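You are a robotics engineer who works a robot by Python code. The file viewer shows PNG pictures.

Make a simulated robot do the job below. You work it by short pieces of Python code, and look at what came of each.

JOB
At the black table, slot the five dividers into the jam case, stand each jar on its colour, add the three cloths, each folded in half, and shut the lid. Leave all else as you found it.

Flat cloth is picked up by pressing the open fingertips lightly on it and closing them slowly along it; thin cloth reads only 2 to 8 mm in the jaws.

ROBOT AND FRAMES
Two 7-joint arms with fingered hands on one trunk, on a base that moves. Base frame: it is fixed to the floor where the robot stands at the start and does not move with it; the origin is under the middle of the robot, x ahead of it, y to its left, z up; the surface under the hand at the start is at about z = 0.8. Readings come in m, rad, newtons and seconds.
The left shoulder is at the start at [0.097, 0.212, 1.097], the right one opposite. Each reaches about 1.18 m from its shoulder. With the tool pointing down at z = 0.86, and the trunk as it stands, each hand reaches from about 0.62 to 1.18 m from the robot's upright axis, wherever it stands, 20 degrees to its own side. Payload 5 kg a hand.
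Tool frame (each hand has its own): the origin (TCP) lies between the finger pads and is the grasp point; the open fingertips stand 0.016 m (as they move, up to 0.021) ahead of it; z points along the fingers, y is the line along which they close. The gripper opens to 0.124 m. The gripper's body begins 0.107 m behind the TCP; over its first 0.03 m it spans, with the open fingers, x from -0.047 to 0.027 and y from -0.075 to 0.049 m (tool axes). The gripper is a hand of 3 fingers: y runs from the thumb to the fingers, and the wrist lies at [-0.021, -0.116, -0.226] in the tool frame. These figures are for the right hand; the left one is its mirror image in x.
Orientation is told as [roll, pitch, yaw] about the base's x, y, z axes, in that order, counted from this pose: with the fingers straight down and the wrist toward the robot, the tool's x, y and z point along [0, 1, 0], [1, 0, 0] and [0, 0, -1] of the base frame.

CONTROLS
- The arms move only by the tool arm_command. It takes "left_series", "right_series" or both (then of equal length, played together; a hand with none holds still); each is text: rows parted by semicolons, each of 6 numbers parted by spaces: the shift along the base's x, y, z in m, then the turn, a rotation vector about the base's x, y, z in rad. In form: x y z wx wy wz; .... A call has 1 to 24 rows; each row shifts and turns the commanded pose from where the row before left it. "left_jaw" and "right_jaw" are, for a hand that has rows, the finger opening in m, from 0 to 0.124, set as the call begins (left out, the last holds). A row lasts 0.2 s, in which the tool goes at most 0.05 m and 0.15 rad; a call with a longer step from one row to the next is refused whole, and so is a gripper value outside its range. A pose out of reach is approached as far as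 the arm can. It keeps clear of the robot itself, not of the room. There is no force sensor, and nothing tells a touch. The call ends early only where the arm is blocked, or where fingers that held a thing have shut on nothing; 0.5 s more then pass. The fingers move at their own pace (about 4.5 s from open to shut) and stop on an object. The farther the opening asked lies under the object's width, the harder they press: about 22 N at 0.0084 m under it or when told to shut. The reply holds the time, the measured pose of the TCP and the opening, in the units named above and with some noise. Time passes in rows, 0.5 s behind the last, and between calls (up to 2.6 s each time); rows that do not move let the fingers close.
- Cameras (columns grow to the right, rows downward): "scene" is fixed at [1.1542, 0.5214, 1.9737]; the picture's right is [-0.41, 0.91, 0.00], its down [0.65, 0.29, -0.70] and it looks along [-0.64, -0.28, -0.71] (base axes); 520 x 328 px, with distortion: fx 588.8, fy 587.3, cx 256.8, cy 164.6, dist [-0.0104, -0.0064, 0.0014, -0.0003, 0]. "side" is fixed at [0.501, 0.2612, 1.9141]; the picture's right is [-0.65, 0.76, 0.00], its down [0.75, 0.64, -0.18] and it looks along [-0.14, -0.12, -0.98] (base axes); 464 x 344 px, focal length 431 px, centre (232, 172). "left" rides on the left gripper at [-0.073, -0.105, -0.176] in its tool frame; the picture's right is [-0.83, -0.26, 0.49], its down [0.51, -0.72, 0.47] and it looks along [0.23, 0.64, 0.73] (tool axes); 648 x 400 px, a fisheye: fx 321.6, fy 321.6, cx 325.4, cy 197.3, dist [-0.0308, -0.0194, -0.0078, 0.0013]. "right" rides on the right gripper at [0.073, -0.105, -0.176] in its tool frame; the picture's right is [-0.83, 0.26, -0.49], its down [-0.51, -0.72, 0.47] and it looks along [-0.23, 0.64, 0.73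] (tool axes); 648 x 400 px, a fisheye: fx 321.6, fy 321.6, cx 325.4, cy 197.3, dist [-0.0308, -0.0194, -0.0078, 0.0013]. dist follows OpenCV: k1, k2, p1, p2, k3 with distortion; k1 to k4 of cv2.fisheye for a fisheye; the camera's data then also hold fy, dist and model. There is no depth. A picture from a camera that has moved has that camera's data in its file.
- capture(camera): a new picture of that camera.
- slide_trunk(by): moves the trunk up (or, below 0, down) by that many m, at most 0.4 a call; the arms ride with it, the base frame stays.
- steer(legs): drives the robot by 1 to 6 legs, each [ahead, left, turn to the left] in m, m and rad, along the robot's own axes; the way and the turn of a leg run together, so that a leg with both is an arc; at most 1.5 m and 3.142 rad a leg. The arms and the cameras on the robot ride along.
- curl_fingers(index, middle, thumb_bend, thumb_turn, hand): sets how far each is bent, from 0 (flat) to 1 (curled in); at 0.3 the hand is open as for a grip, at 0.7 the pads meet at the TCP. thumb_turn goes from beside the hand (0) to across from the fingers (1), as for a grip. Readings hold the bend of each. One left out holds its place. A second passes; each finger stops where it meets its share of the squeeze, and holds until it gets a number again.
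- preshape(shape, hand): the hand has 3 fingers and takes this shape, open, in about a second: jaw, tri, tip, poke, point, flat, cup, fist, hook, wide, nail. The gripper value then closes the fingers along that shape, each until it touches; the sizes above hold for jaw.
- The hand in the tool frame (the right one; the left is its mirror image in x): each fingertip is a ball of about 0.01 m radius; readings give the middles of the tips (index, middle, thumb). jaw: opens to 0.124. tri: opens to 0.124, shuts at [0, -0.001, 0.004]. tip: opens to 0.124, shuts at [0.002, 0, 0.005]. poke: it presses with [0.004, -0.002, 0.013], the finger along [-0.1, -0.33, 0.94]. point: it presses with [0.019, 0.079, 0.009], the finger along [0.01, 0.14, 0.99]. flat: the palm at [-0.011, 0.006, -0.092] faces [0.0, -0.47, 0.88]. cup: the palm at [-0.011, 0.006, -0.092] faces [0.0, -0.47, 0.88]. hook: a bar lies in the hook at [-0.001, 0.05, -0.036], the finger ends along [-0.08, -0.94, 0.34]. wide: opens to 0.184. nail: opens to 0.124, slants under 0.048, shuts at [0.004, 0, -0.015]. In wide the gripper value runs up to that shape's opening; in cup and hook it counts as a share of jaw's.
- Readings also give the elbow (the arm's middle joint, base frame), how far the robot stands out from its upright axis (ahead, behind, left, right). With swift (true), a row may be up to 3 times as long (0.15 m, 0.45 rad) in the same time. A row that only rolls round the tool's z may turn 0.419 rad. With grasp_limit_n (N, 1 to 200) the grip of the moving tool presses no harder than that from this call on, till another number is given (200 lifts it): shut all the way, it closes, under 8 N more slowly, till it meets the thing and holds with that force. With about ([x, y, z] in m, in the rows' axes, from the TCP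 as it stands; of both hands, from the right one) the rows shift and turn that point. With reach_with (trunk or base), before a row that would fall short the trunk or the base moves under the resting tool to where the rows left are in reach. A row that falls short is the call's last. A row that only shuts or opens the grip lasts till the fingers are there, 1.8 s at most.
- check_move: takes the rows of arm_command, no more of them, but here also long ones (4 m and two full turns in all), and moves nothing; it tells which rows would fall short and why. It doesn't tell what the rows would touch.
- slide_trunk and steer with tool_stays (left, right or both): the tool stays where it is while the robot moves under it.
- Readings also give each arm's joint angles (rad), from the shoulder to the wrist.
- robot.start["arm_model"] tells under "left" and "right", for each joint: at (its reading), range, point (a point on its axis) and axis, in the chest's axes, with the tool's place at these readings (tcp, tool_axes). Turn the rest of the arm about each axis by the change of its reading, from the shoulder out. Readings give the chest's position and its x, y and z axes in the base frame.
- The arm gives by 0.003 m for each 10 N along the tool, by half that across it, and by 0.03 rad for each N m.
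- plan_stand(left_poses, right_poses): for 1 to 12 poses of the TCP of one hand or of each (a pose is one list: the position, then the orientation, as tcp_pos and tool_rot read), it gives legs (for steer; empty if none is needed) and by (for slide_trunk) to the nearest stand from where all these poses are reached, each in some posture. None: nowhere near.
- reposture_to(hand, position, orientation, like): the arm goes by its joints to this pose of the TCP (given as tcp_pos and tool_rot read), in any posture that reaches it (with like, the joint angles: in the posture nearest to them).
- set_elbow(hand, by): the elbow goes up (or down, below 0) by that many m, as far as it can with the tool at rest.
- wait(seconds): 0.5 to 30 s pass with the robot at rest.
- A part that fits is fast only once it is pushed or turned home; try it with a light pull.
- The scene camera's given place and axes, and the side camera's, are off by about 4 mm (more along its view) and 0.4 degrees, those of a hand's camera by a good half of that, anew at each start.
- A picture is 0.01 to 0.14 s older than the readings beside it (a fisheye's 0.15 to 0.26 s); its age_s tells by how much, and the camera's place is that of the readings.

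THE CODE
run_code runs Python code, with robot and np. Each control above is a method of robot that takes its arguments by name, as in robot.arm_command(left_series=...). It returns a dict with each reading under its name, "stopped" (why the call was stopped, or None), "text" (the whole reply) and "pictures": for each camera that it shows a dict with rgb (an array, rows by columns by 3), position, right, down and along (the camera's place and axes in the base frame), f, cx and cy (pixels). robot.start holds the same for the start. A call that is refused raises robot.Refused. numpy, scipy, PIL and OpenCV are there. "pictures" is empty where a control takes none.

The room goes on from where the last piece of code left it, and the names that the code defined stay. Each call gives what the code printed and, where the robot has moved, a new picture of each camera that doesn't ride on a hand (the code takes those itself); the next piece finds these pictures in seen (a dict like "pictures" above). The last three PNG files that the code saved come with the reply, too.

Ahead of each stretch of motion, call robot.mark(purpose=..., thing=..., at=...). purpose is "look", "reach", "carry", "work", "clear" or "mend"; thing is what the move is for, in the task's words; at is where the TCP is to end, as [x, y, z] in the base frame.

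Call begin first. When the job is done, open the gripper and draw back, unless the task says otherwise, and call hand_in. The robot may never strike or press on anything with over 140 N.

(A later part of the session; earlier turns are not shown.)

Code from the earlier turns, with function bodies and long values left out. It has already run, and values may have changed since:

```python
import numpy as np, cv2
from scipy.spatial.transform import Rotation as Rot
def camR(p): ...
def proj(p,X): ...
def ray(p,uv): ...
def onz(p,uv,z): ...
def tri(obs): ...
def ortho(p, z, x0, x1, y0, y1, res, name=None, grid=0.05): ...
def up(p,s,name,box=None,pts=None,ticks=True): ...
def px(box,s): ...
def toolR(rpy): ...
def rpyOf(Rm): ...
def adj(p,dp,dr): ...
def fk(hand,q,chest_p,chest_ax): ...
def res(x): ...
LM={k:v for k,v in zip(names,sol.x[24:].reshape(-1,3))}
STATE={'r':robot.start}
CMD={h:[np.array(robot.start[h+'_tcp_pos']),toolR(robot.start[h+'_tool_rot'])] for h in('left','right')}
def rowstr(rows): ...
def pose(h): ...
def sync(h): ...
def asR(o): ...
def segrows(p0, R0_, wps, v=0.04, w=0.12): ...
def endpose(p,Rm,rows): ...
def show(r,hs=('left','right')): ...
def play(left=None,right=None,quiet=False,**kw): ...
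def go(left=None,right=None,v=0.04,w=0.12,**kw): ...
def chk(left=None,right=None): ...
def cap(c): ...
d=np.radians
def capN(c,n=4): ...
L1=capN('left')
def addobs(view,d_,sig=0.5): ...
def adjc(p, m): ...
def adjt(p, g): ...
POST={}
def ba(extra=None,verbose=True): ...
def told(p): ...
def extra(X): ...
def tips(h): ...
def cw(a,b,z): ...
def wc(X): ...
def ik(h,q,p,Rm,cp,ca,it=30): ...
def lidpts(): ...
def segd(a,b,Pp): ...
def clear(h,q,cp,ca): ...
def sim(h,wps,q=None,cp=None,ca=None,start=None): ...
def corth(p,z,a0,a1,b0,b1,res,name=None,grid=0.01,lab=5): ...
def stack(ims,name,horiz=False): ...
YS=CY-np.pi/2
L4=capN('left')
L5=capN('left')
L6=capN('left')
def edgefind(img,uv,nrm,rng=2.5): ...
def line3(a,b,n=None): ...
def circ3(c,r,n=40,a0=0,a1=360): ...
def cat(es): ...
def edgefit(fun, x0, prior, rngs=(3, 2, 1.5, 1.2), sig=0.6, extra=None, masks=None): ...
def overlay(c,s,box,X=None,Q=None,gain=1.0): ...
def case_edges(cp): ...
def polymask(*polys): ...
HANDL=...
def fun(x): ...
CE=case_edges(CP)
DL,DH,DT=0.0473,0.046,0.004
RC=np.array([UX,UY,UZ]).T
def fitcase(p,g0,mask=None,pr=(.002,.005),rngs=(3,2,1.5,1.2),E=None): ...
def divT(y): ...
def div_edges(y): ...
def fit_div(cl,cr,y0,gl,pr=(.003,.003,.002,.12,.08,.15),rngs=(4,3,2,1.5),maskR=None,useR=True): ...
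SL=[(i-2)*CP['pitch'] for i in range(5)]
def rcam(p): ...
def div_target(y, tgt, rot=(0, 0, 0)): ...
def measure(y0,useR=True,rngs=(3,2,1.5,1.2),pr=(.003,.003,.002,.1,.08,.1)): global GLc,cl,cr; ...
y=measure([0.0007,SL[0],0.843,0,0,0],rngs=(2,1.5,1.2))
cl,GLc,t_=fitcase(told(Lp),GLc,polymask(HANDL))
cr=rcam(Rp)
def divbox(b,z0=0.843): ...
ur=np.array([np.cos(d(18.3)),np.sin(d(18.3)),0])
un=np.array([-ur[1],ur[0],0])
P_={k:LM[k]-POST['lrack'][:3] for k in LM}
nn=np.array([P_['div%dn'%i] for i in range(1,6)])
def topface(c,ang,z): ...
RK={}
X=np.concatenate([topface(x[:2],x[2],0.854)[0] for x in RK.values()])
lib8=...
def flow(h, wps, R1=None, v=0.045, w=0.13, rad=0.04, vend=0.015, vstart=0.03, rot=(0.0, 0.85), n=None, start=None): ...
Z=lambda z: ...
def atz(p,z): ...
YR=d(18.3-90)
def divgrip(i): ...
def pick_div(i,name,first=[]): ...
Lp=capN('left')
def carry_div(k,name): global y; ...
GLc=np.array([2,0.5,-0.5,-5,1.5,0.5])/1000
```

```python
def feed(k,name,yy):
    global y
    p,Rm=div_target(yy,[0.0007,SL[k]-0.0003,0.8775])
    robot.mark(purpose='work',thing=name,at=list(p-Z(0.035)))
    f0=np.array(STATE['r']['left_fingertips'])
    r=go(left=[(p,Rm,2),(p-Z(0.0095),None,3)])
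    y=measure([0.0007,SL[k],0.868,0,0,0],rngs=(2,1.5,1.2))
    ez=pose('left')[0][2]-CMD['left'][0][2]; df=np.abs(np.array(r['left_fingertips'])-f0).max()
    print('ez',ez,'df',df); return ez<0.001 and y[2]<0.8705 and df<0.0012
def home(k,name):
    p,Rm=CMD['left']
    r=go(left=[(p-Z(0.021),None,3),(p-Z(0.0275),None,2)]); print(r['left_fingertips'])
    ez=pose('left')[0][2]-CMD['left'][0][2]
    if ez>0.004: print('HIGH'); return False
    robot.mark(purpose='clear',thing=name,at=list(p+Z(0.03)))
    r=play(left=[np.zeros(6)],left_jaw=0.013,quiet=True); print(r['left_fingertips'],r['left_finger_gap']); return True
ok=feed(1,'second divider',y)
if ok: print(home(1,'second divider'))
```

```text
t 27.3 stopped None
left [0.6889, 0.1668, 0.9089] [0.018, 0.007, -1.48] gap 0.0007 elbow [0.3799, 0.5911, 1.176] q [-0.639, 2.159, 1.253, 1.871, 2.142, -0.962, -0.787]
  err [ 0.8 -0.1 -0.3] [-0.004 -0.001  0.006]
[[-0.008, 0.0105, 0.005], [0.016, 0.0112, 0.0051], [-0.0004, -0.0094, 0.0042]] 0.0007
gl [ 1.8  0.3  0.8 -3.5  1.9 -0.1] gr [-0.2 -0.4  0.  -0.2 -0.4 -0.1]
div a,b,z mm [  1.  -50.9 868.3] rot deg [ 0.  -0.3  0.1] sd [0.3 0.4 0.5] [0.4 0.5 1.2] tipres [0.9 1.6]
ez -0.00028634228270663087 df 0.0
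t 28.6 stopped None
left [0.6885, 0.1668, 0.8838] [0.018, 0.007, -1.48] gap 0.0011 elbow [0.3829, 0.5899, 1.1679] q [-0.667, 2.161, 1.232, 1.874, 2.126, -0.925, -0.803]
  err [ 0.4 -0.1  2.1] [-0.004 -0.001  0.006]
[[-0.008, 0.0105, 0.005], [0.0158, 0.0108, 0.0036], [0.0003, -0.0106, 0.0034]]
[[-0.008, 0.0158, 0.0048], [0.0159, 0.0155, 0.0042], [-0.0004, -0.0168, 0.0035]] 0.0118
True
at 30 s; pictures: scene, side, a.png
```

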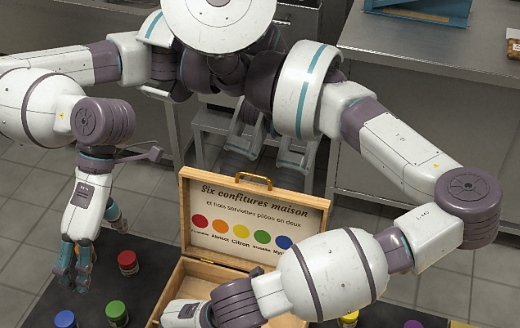

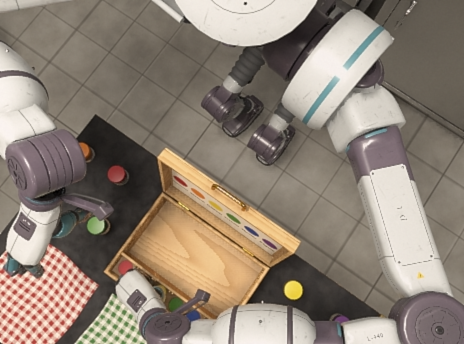

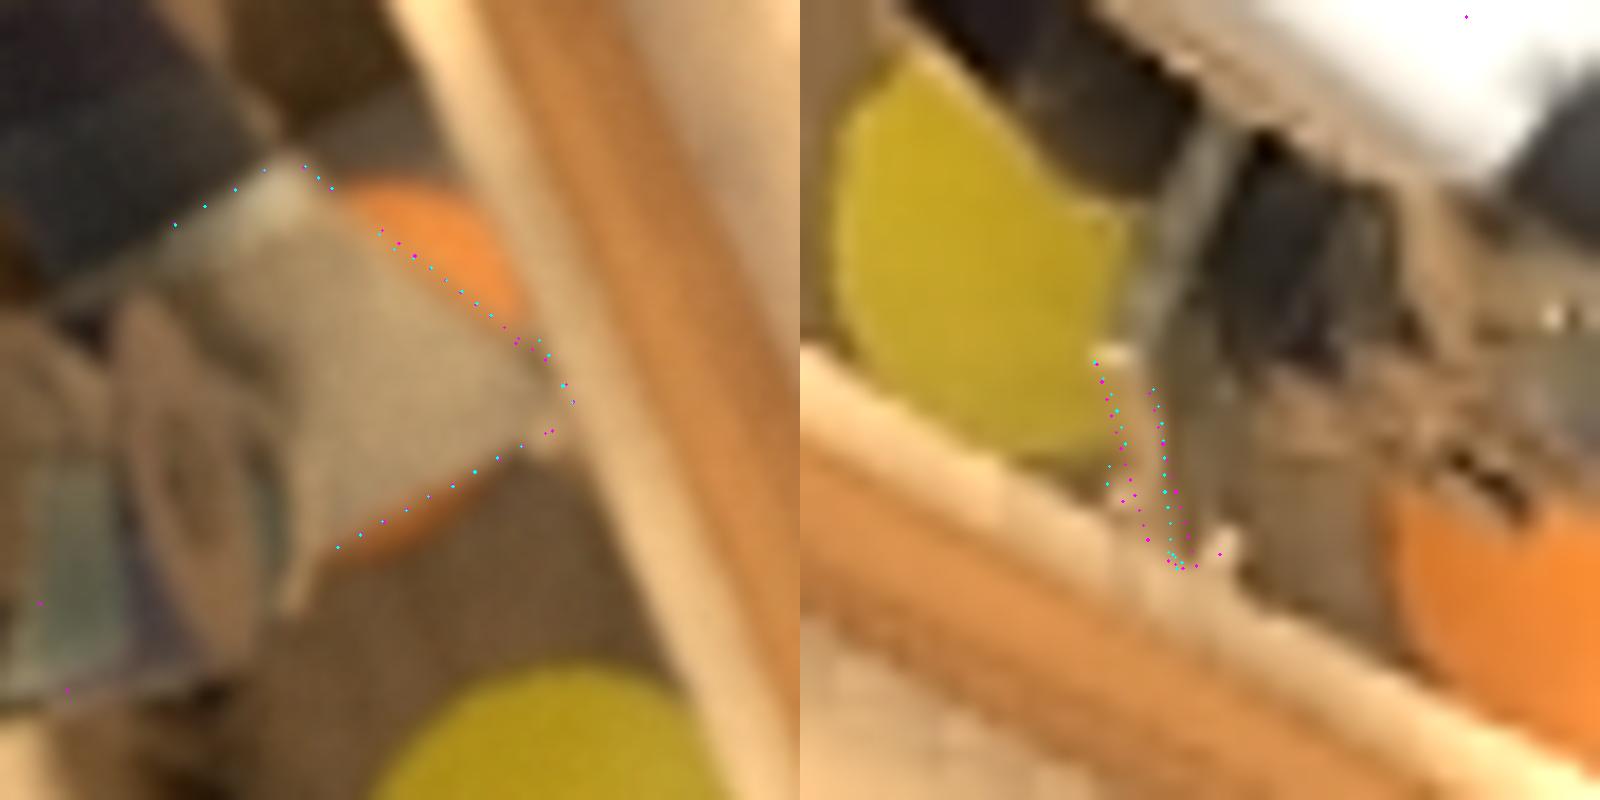

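```python
def divgrip(i): return np.r_[RK[i][:2],0.850]+0.0035*un+0.0005*ur
def carry_div(k,name):
    global y
    t=cw(0.000,SL[k]+0.0045,0.924)-np.array([0.002,0.0003,0.0]); p=CMD['left'][0]
    robot.mark(purpose='carry',thing=name,at=list(t))
    rows=segrows(*CMD['left'],[(p+Z(0.006),None,1),(p+Z(0.02),None,1)]); s=endpose(*CMD['left'],rows)
    rows+=flow('left',[atz(p,0.948),atz(t,0.948),t],[0,0,YS],vend=0.01,vstart=0.022,rot=(0.12,0.85),rad=0.03,start=s)
    r=play(left=rows)
    y=measure([0.001,SL[k],0.8825,0,0,0],rngs=(4,3,2,1.5,1.2),pr=(.003,.003,.002,.1,.08,.1))
pick_div(3,'third divider',[atz(CMD['left'][0],0.94)])
if STATE['r']['left_finger_gap']<0.005: carry_div(2,'third divider')
```

```text
t 33.2 stopped None
left [0.5761, 0.5004, 0.8505] [-0.002, -0.003, -1.25] gap 0.0118 elbow [0.1241, 0.6908, 1.0922] q [-0.504, 1.55, 1.086, 1.836, 2.128, -1.211, -1.121]
  err [0.1 1.  0.5] [-0.003  0.001  0.001]
t 34.4 stopped None
left [0.5769, 0.4992, 0.8493] [-0.002, 0.0, -1.253] gap 0.0007 elbow [0.1249, 0.691, 1.092] q [-0.504, 1.552, 1.086, 1.838, 2.126, -1.211, -1.119]
  err [ 0.9 -0.2 -0.7] [-0.001  0.002 -0.002]
[[-0.0092, 0.0095, 0.0046], [0.0162, 0.0112, 0.0053], [0.0004, -0.0106, 0.0041]] [0.7, 0.69, 0.7, 1.0]
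t 37.5 stopped None
left [0.684, 0.2192, 0.9236] [-0.005, 0.003, -1.466] gap 0.0007 elbow [0.3491, 0.6122, 1.175] q [-0.602, 2.084, 1.239, 1.848, 2.199, -1.038, -0.855]
  err [ 0.2  1.2 -0.4] [0.002 0.005 0.005]
[[-0.0092, 0.0095, 0.0046], [0.0157, 0.0096, 0.0054], [-0.0007, -0.0098, 0.0034]] 0.0007
gl [ 1.9 -0.  -1.8  0.6  3.3  0.2] gr [ 0.  -0.6  0.  -0.5 -0.6 -0.4]
div a,b,z mm [-8.000e-01  2.700e+00  8.807e+02] rot deg [1.  1.9 2.6] sd [0.2 0.4 0.5] [0.4 0.5 1.4] tipres [1.1 1.7]
at 37 s; pictures: scene, side, a.png
```

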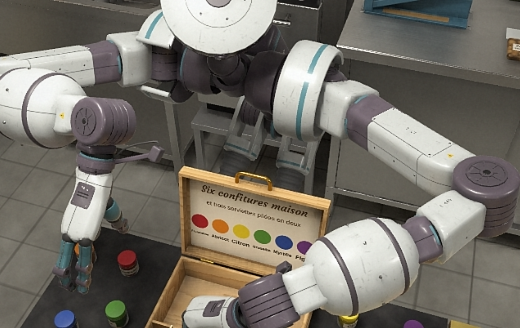

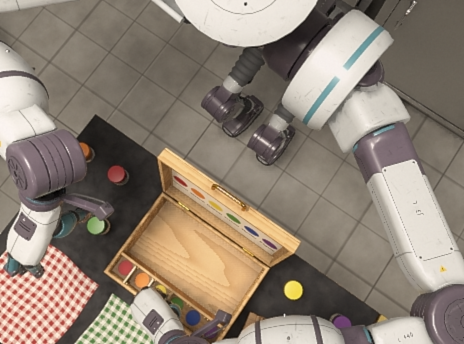

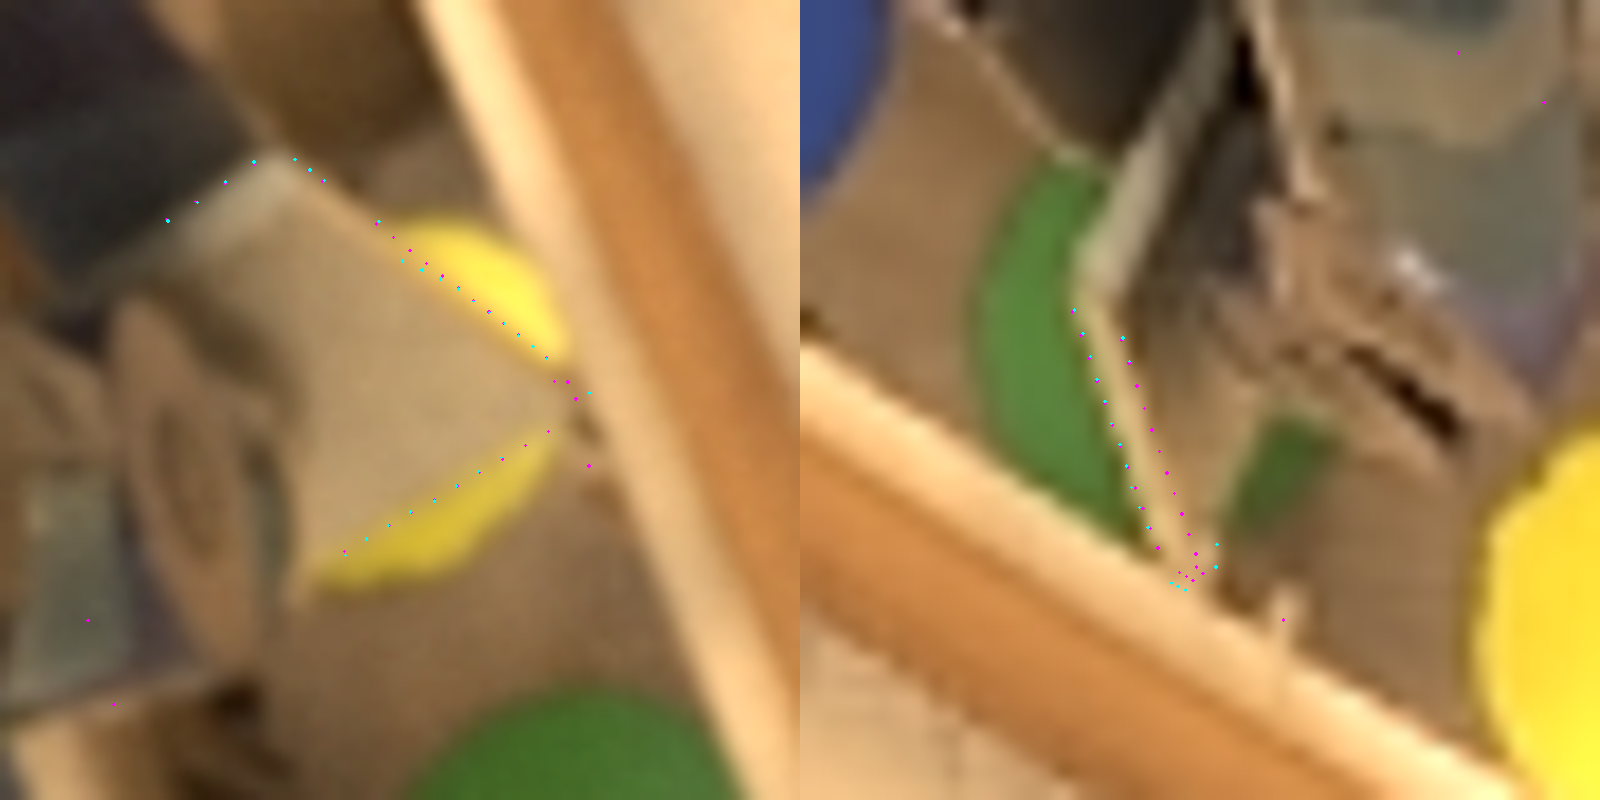

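```python
Lp=capN('left',5)
c2,g2,t_=fitcase(told(Lp),np.array([2,0.3,0.5,-2,2,0])/1000,polymask(HANDL),rngs=(2,1.5,1.2,1.0)); print(np.round(g2*1000,1))
rb=[cw(a_,b_+s,0.873) for b_ in SL for s in(-.004,.004) for a_ in(-0.0215,0.0225)]
overlay(c2,6,(280,150,500,400),np.r_[CE[0],rb],t_[0][t_[2]],gain=1.2).save('a.png')
```

```text
[ 1.9 -0.  -1.8  0.8  3.4  0.2]
at 37 s; pictures: a.png
```

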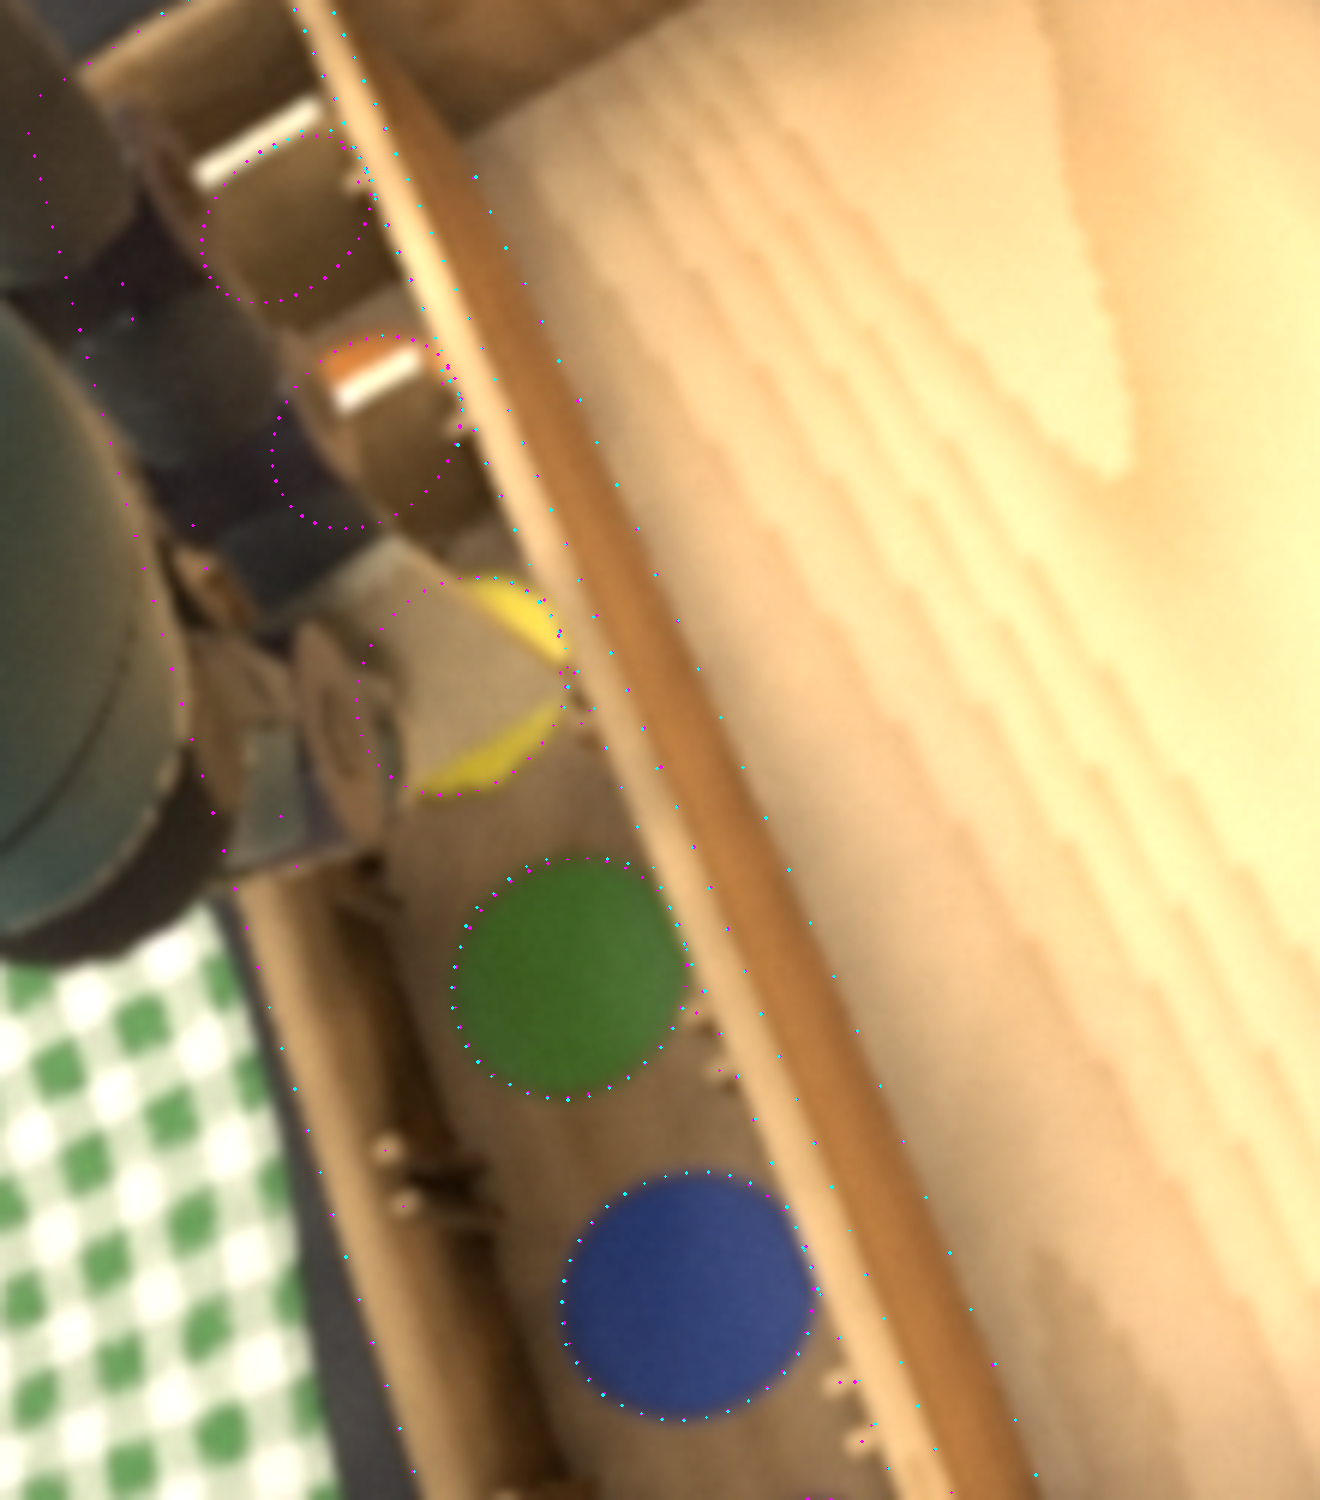

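```python
def div_target(y,tgt,rot=(0,0,0)):
    Ra=RC@Rot.from_rotvec(y[3:6]).as_matrix(); Rb=RC@Rot.from_rotvec(rot).as_matrix(); dR=Rb@Ra.T
    Rm=CMD['left'][1]; p=0.8*pose('left')[0]+0.2*CMD['left'][0]; o=cw(*y[:3])-GLc[:3]; o2=cw(*tgt)-GLc[:3]
    return o2+dR@(p-o),dR@Rm
y2=y.copy(); y2[3:]*=0.8
ok=feed(2,'third divider',y2)
if ok: print(home(2,'third divider'))
```

```text
t 38.8 stopped None
left [0.6848, 0.2172, 0.9101] [0.025, -0.01, -1.507] gap 0.0011 elbow [0.349, 0.613, 1.169] q [-0.627, 2.079, 1.239, 1.854, 2.197, -1.014, -0.918]
  err [ 0.1  0.6 -0.8] [0.004 0.002 0.   ]
[[-0.0092, 0.0095, 0.0046], [0.0145, 0.0098, 0.0049], [-0.0005, -0.0096, 0.003]] 0.0011
gl [ 2.2 -0.1 -0.9  0.3  2.8  0.6] gr [-0.2 -0.4  0.  -0.3 -0.3 -0.4]
div a,b,z mm [1.000e+00 3.000e-01 8.685e+02] rot deg [ 1.3  0.2 -1.6] sd [0.2 0.4 0.5] [0.4 0.5 1.2] tipres [0.5 1.8]
ez -0.0008466971120844047 df 0.001199999999999998
t 40.1 stopped None
left [0.6851, 0.2168, 0.8835] [0.025, -0.01, -1.506] gap 0.0011 elbow [0.3519, 0.6139, 1.1569] q [-0.675, 2.077, 1.243, 1.857, 2.173, -0.984, -0.932]
  err [0.4 0.2 0.1] [0.004 0.002 0.001]
[[-0.0092, 0.0095, 0.0046], [0.0147, 0.0098, 0.0036], [-0.0005, -0.0096, 0.003]]
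[[-0.0099, 0.0155, 0.0057], [0.015, 0.0163, 0.0052], [-0.0001, -0.0169, 0.0043]] 0.0115
True
at 41 s; pictures: scene, side, a.png
```

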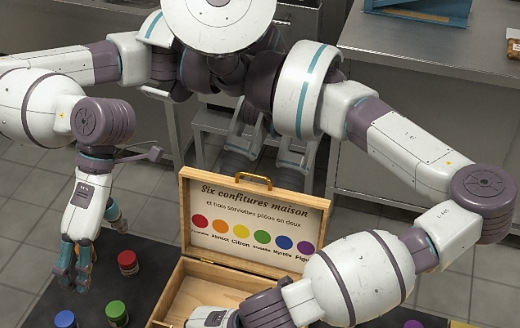

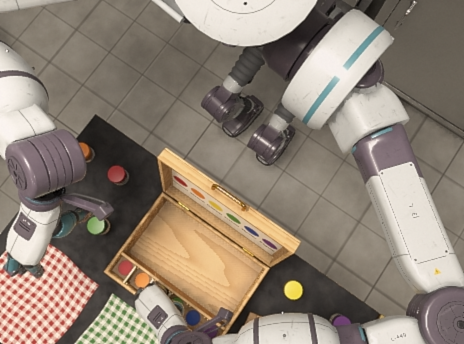

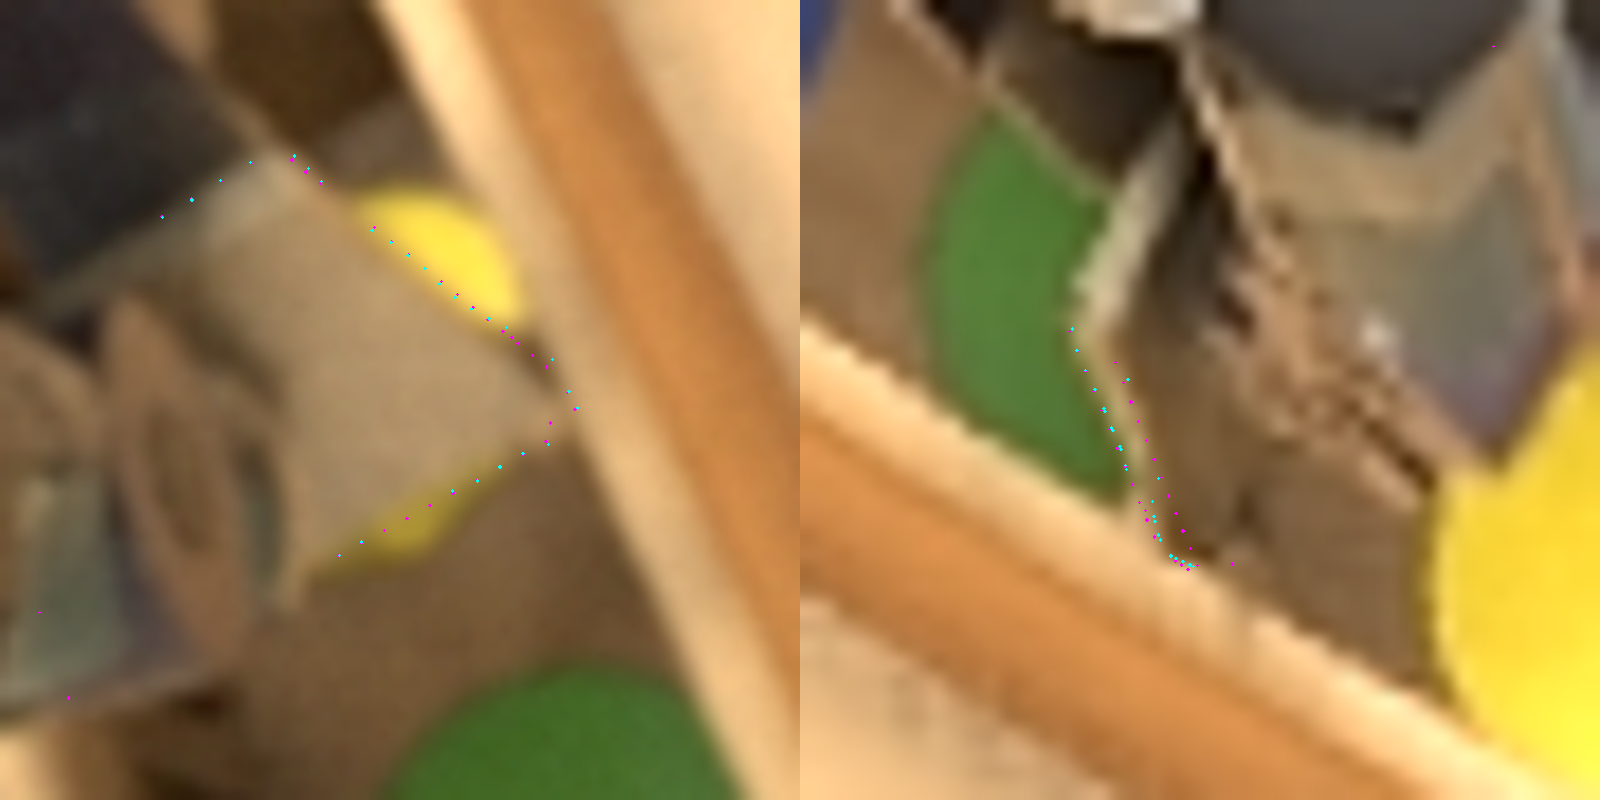

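```python
def carry_div(k,name):
    global y
    t=cw(0.0005,SL[k]+0.003,0.9245)-np.array([0.002,0.0003,0.0]); p=CMD['left'][0]
    robot.mark(purpose='carry',thing=name,at=list(t))
    rows=segrows(*CMD['left'],[(p+Z(0.006),None,1),(p+Z(0.02),None,1)]); s=endpose(*CMD['left'],rows)
    rows+=flow('left',[atz(p,0.945),atz(t,0.945),t],[0,0,YS],vend=0.01,vstart=0.022,rot=(0.12,0.85),rad=0.03,start=s)
    r=play(left=rows)
    y=measure([0.001,SL[k],0.8825,0,0,0],rngs=(4,3,2,1.5,1.2),pr=(.003,.003,.002,.1,.08,.1))
pick_div(2,'fourth divider',[atz(CMD['left'][0],0.94)])
if STATE['r']['left_finger_gap']<0.005: carry_div(3,'fourth divider')
```

```text
t 44.1 stopped None
left [0.5887, 0.4623, 0.8507] [0.005, -0.007, -1.251] gap 0.0122 elbow [0.1431, 0.689, 1.0999] q [-0.548, 1.595, 1.115, 1.881, 2.119, -1.145, -1.059]
  err [0.3 1.7 0.7] [-0.005 -0.007  0.   ]
t 45.3 stopped None
left [0.5889, 0.4605, 0.8497] [0.004, -0.003, -1.255] gap 0.0015 elbow [0.1439, 0.6891, 1.1] q [-0.55, 1.597, 1.115, 1.883, 2.115, -1.145, -1.058]
  err [ 0.5 -0.1 -0.3] [-0.002 -0.005 -0.004]
[[-0.0077, 0.0093, 0.0057], [0.0157, 0.01, 0.004], [-0.0003, -0.0115, 0.0028]] [0.7, 0.7, 0.69, 1.0]
t 47.9 stopped None
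left [0.6795, 0.2672, 0.9237] [-0.003, -0.002, -1.472] gap 0.0007 elbow [0.3211, 0.63, 1.164] q [-0.621, 2.009, 1.262, 1.826, 2.211, -1.101, -0.935]
  err [ 0.1  0.4 -0.8] [-0.002  0.003 -0.001]
[[-0.0077, 0.0093, 0.0057], [0.0157, 0.01, 0.004], [-0.0003, -0.0115, 0.0028]] 0.0007
gl [ 1.9 -0.6  0.6  4.3  4.3  0.6] gr [-0.1 -0.8  0.2 -0.6 -0.5 -0.5]
div a,b,z mm [-6.000e-01  5.040e+01  8.841e+02] rot deg [-0.4  1.7 -0.3] sd [0.3 0.4 0.6] [0.4 0.5 1.1] tipres [0.6 1.6]
at 48 s; pictures: scene, side, a.png
```

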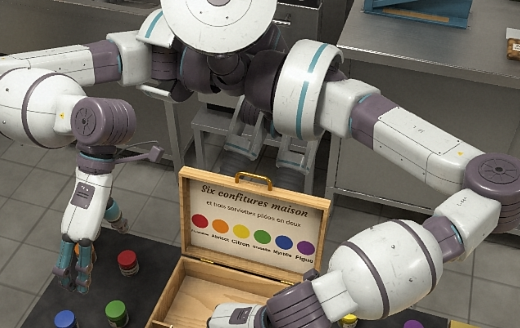

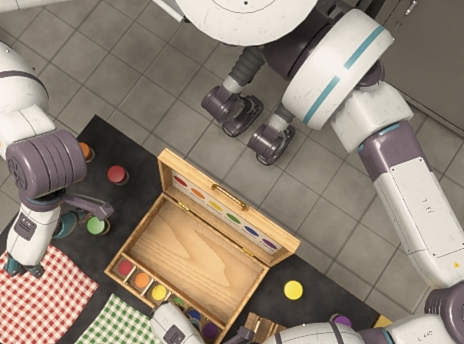

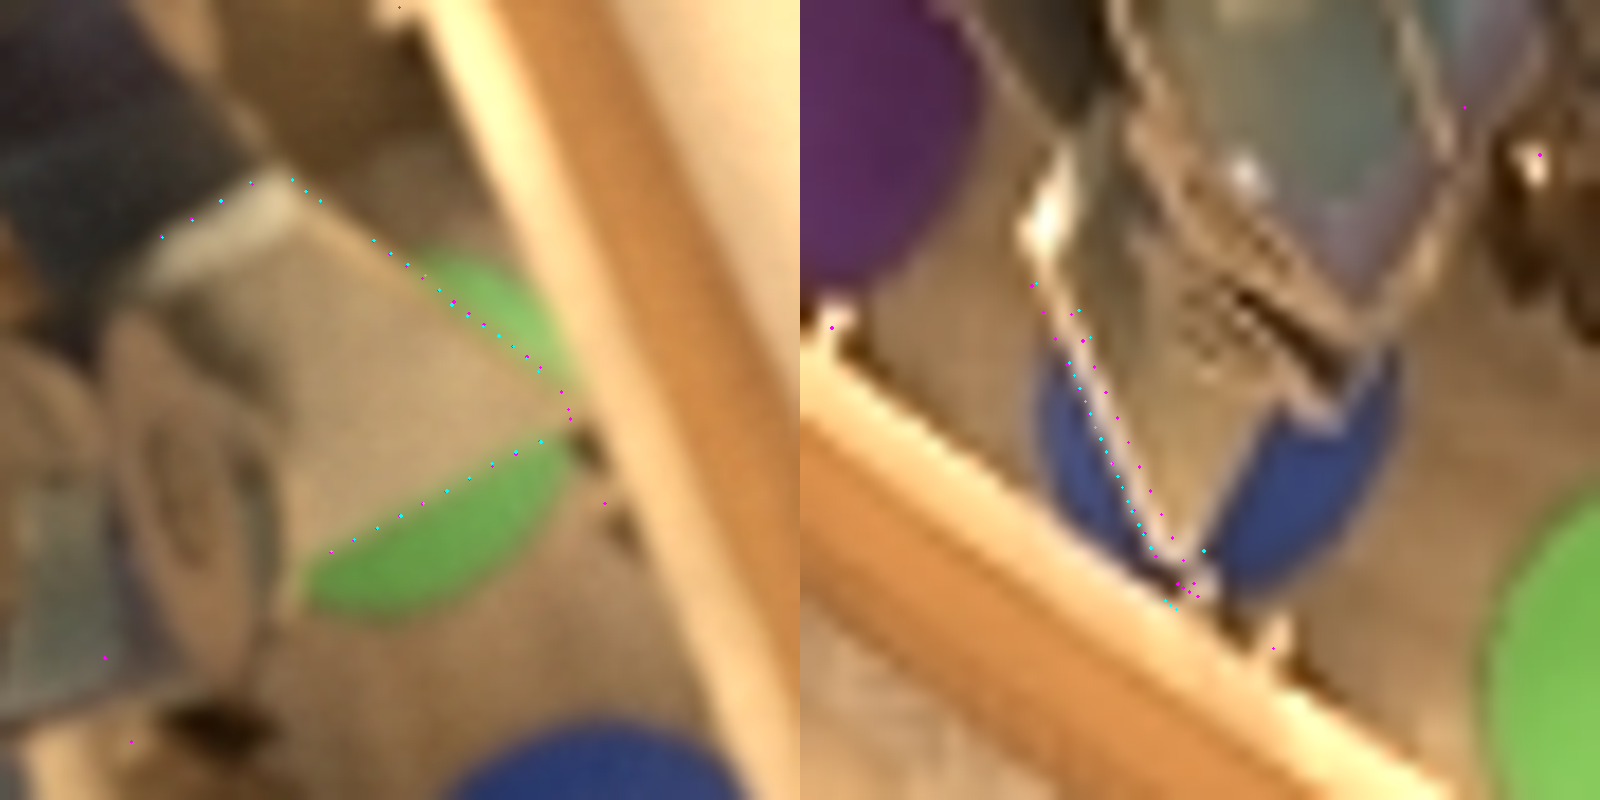

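```python
def div_edges(y):
    f=divT(y); l=DL/2; t=DT/2
    eL=cat([line3(f(-l,-t,0.003),f(-l,-t,0.032),12),line3(f(-l+0.003,t,0),f(-0.002,t,0),10),line3(f(-l+0.002,-t,DH),f(-l+0.009,-t,DH),4),line3(f(-l,-t,0.04),f(-l,-t,0.044),3)])
    eR=cat([line3(f(-l,t,0.004),f(-l,t,0.043),12),line3(f(-l+0.003,-t,0),f(-l+0.011,-t,0),8)])
    return eL,eR
y=fit_div(cl,cr,[0.0005,SL[3],0.884,0,0.02,0],GLc,rngs=(2,1.5,1.2))
```

```text
div a,b,z mm [-8.000e-01  5.160e+01  8.866e+02] rot deg [-0.7  1.2  0. ] sd [0.3 0.3 0.4] [0.4 0.5 1.2] tipres [0.7 0.9]
at 48 s; pictures: a.png
```

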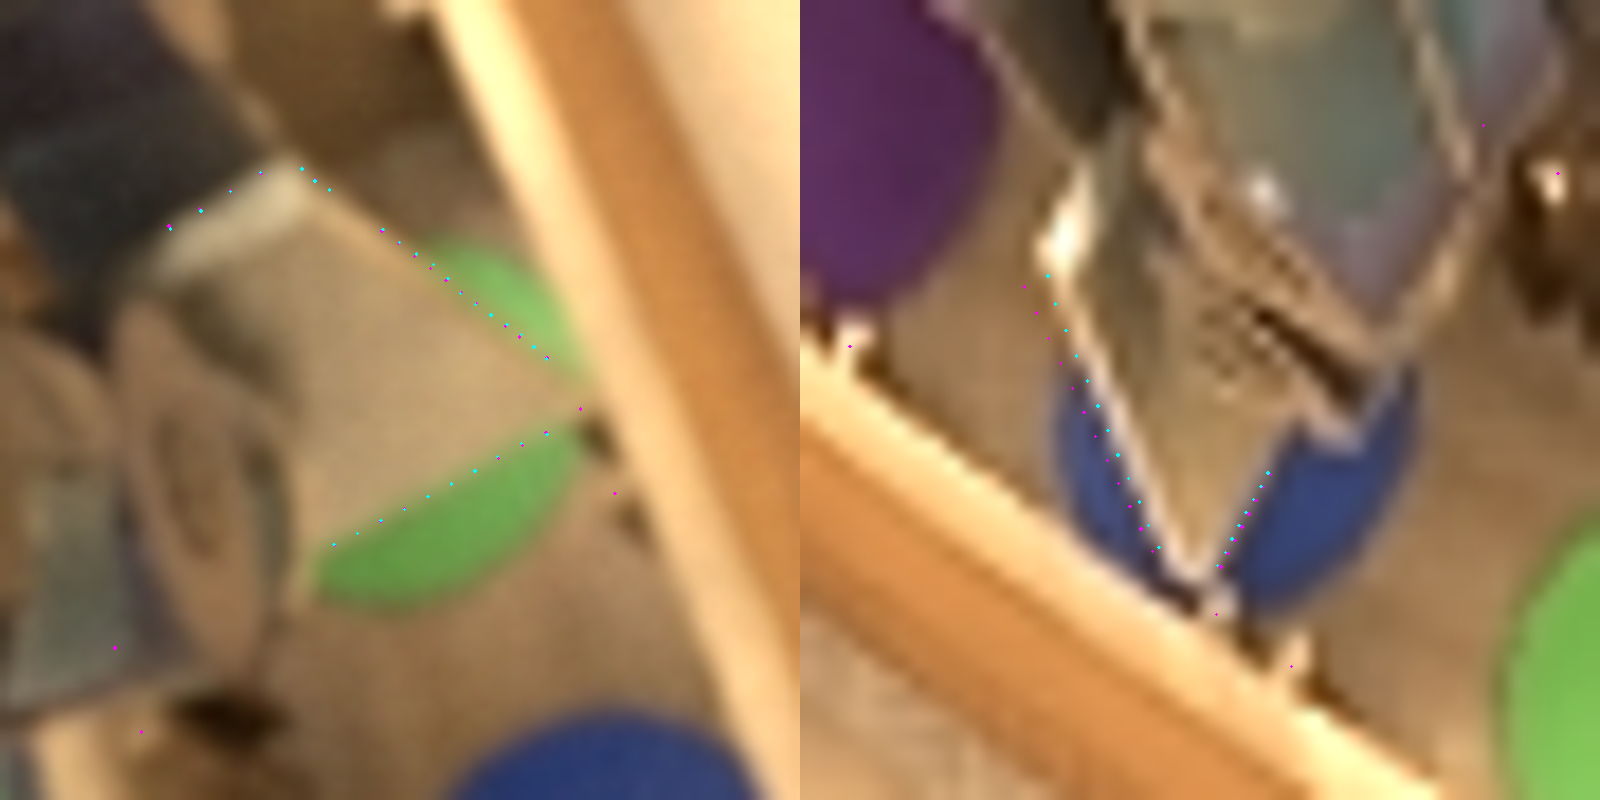

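```python
for DT,DH in((0.003,0.046),(0.003,0.044),(0.003,0.045)):
    y=fit_div(cl,cr,[0.0005,SL[3],0.885,0,0.02,0],GLc,rngs=(2,1.5,1.2))
    eL,eR=div_edges(y)
    for c,(X,Tn) in((cl,eL),(cr,eR)):
        uv=proj(c,X); t=proj(c,X+1e-4*Tn)-uv; t/=np.linalg.norm(t,axis=1)[:,None]; off,ok,g=edgefind(c['rgb'].astype(float),uv,np.stack([-t[:,1],t[:,0]],1),1.5); print(np.round(np.where(ok,off,np.nan),1))
```

```text
div a,b,z mm [ -1.1  51.7 885.4] rot deg [0.7 1.9 0.3] sd [0.3 0.3 0.4] [0.4 0.5 1.2] tipres [0.8 1.3]
[ nan  0.   0.2  0.3  0.1 -0.1 -0.2  0.1  0.5  0.4  0.2  0.2 -0.3  0.
  0.2 -0.  -0.1 -0.  -0.1  0.   0.1  0.2  0.  -0.1 -0.3 -0.3  0.1 -0.1
  0.1]
[ 0.3  0.3  0.3  0.3  0.3  0.3  0.4  0.4  0.4  nan  nan  0.4 -0.3 -0.2
 -0.2 -0.2 -0.2 -0.2 -0.2 -0.2]
div a,b,z mm [ -1.1  51.7 885.5] rot deg [2.2 2.4 0.2] sd [0.3 0.3 0.4] [0.4 0.5 1.2] tipres [0.7 1.7]
[ nan  0.   0.2  0.2  0.  -0.1 -0.2  0.3  0.4  0.1  0.   0.  -0.4 -0.
  0.1 -0.1 -0.1 -0.  -0.1  0.   0.1  0.2  0.1  0.1 -0.2 -0.  -0.3 -0.2
  0.1]
[ 0.3  0.2  0.2  0.2  0.1  0.   0.1  0.   0.   1.6  1.5  1.6 -0.1 -0.
 -0.  -0.1 -0.1 -0.  -0.  -0. ]
div a,b,z mm [ -1.1  51.7 885.4] rot deg [1.4 2.2 0.3] sd [0.3 0.3 0.4] [0.4 0.5 1.2] tipres [0.8 1.5]
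[ nan  0.   0.2  0.3  0.1 -0.1 -0.2  0.2  0.5  0.3  0.1  0.1 -0.4 -0.
  0.2 -0.  -0.1 -0.  -0.1  0.   0.1  0.2  0.1 -0.  -0.2 -0.2 -0.1 -0.2
  0.1]
[ 0.3  0.3  0.2  0.3  0.2  0.2  0.2  0.2  0.2  1.8  1.8  nan -0.2 -0.1
 -0.1 -0.1 -0.1 -0.1 -0.1 -0.1]
at 48 s; pictures: a.png
```

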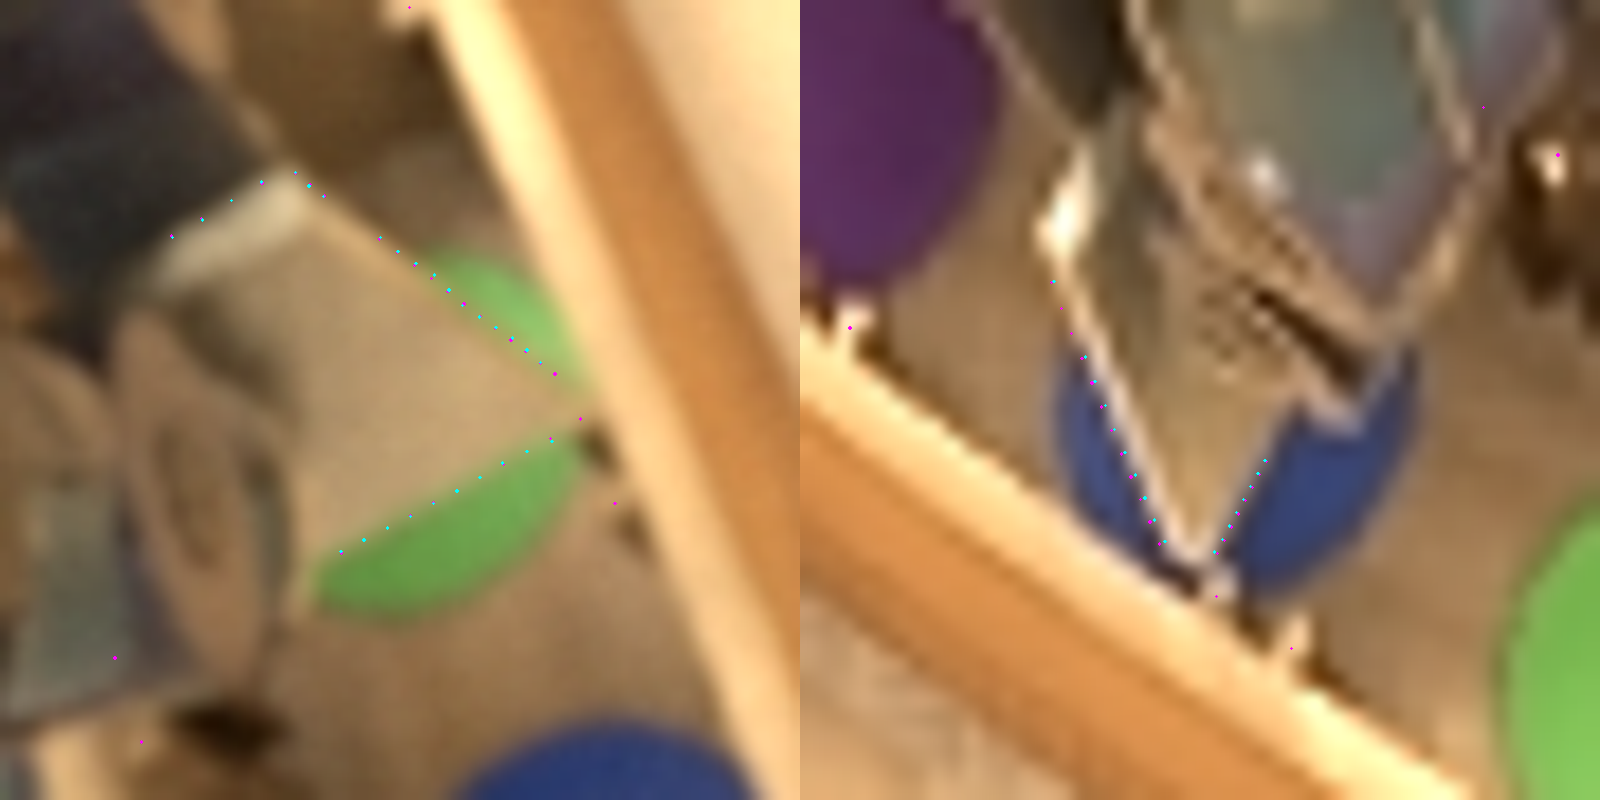

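```python
DT,DH=0.003,0.045
y2=np.array([-0.0009,0.0512,0.8852,d(0.5),d(1.6),0])
ok=feed(3,'fourth divider',y2)
if ok: print(home(3,'fourth divider'))
```

```text
t 49.3 stopped None
left [0.6801, 0.2672, 0.9065] [0.028, -0.01, -1.471] gap 0.0007 elbow [0.3171, 0.634, 1.1579] q [-0.639, 1.995, 1.25, 1.847, 2.189, -1.051, -0.958]
  err [ 0.1  0.7 -0.2] [-0.001 -0.     0.   ]
[[-0.0077, 0.0093, 0.0057], [0.0157, 0.01, 0.004], [-0.0003, -0.0115, 0.0028]] 0.0007
gl [ 2.1 -0.4 -1.2  4.   4.   1.8] gr [-0.2 -0.4  0.1 -0.1 -0.3 -0.4]
div a,b,z mm [  0.9  51.2 866.1] rot deg [-0.1  0.6  1.2] sd [0.3 0.4 0.5] [0.4 0.5 1.2] tipres [1.1 1.4]
ez -0.00016619964041064694 df 0.0
t 50.6 stopped None
left [0.6801, 0.2661, 0.8826] [0.032, -0.012, -1.473] gap 0.0011 elbow [0.319, 0.6331, 1.1521] q [-0.667, 1.997, 1.229, 1.848, 2.178, -1.014, -0.981]
  err [ 0.1 -0.4  3.4] [-0.003 -0.004 -0.002]
[[-0.0077, 0.0093, 0.0057], [0.0157, 0.01, 0.004], [-0.0003, -0.0115, 0.0028]]
[[-0.0089, 0.0148, 0.0056], [0.0156, 0.0168, 0.0041], [-0.0005, -0.0165, 0.0038]] 0.0107
True
at 52 s; pictures: scene, side, a.png
```

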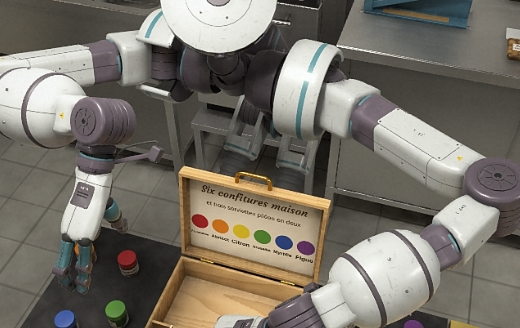

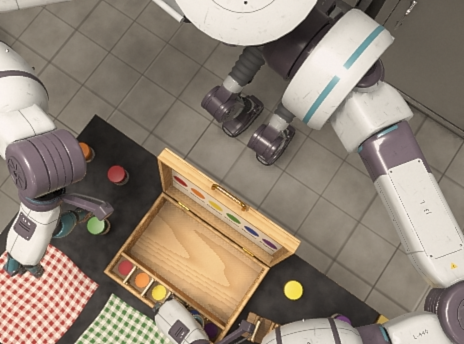

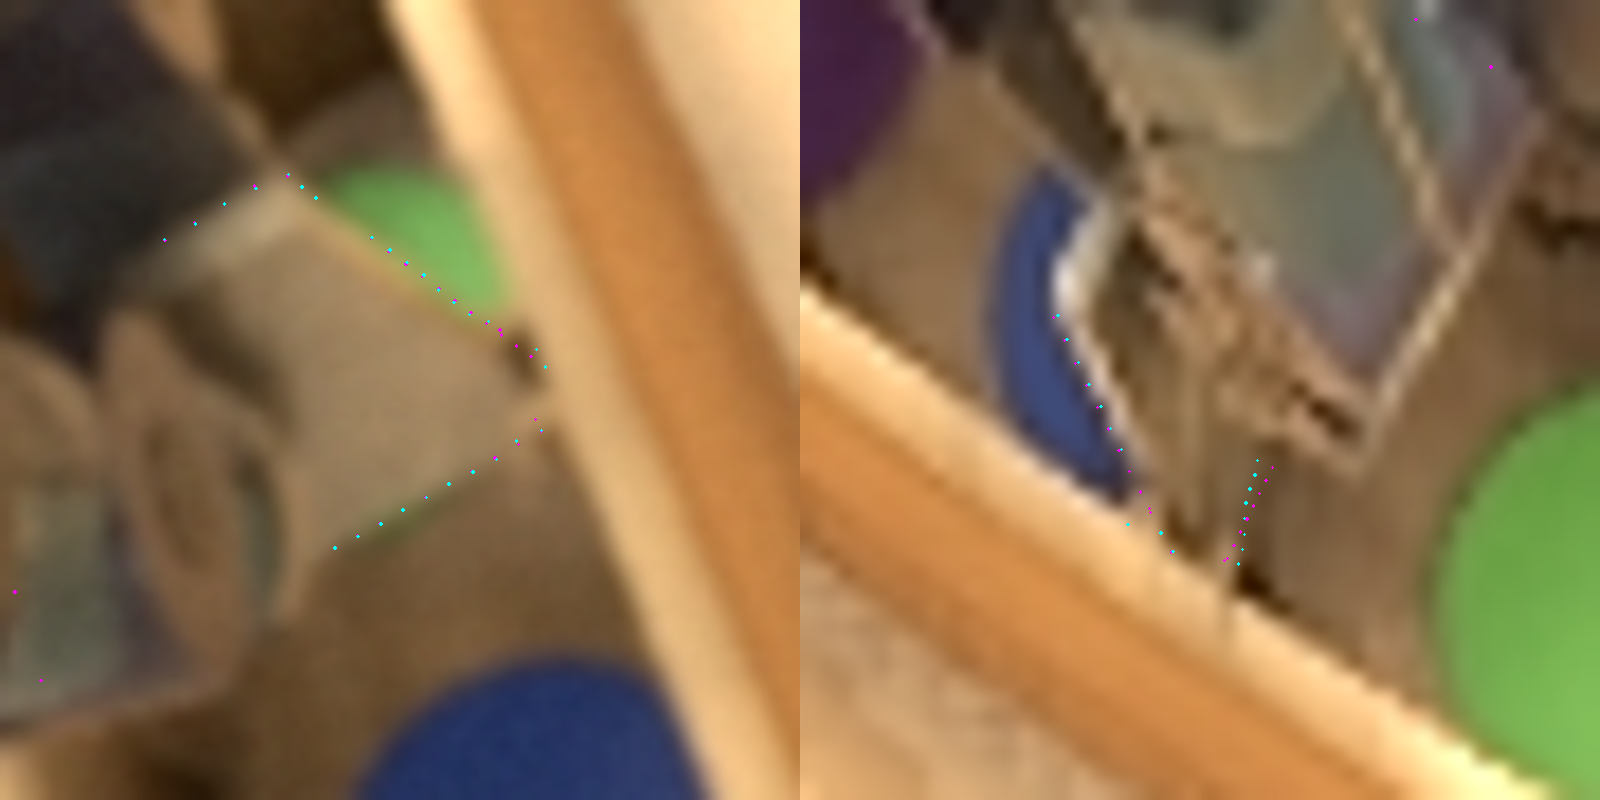

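```python
T=told(L5)
def intool(p,uv,xt):
    o=p['R'].T@(p['position']-p['tcp']); dd=p['R'].T@ray(p,uv); return o+dd*(xt-o[0])/dd[0]
for nm_,uv in(('DIP',(339.7,225.5)),('PIP',(315,188.7)),('DIPout',(334,212)),('PIPout',(308,171)),('thumbIP',(334,279))):
    print(nm_,[np.round(intool(T,uv,xt),4) for xt in(-0.021,-0.024)])
T=told(L6)
print(wc(np.r_[RK[1][:2],0]))
Rp=capN('right'); up(rcam(Rp),8,'a.png',(0,130,170,290),pts=[t+GLc[:3] for t in tips('left')])
```

```text
DIP [array([-0.021 ,  0.021 , -0.0003]), array([-0.024 ,  0.0139, -0.0104])]
PIP [array([-0.021 ,  0.0403, -0.024 ]), array([-0.024 ,  0.0321, -0.0327])]
DIPout [array([-0.021 ,  0.0325, -0.0018]), array([-0.024 ,  0.0247, -0.0117])]
PIPout [array([-0.021 ,  0.0567, -0.0258]), array([-0.024 ,  0.0475, -0.0344])]
thumbIP [array([-0.021 , -0.0346, -0.0416]), array([-0.024 , -0.0386, -0.0492])]
[-0.06381949  0.21206302  0.        ]
at 52 s; pictures: a.png
```

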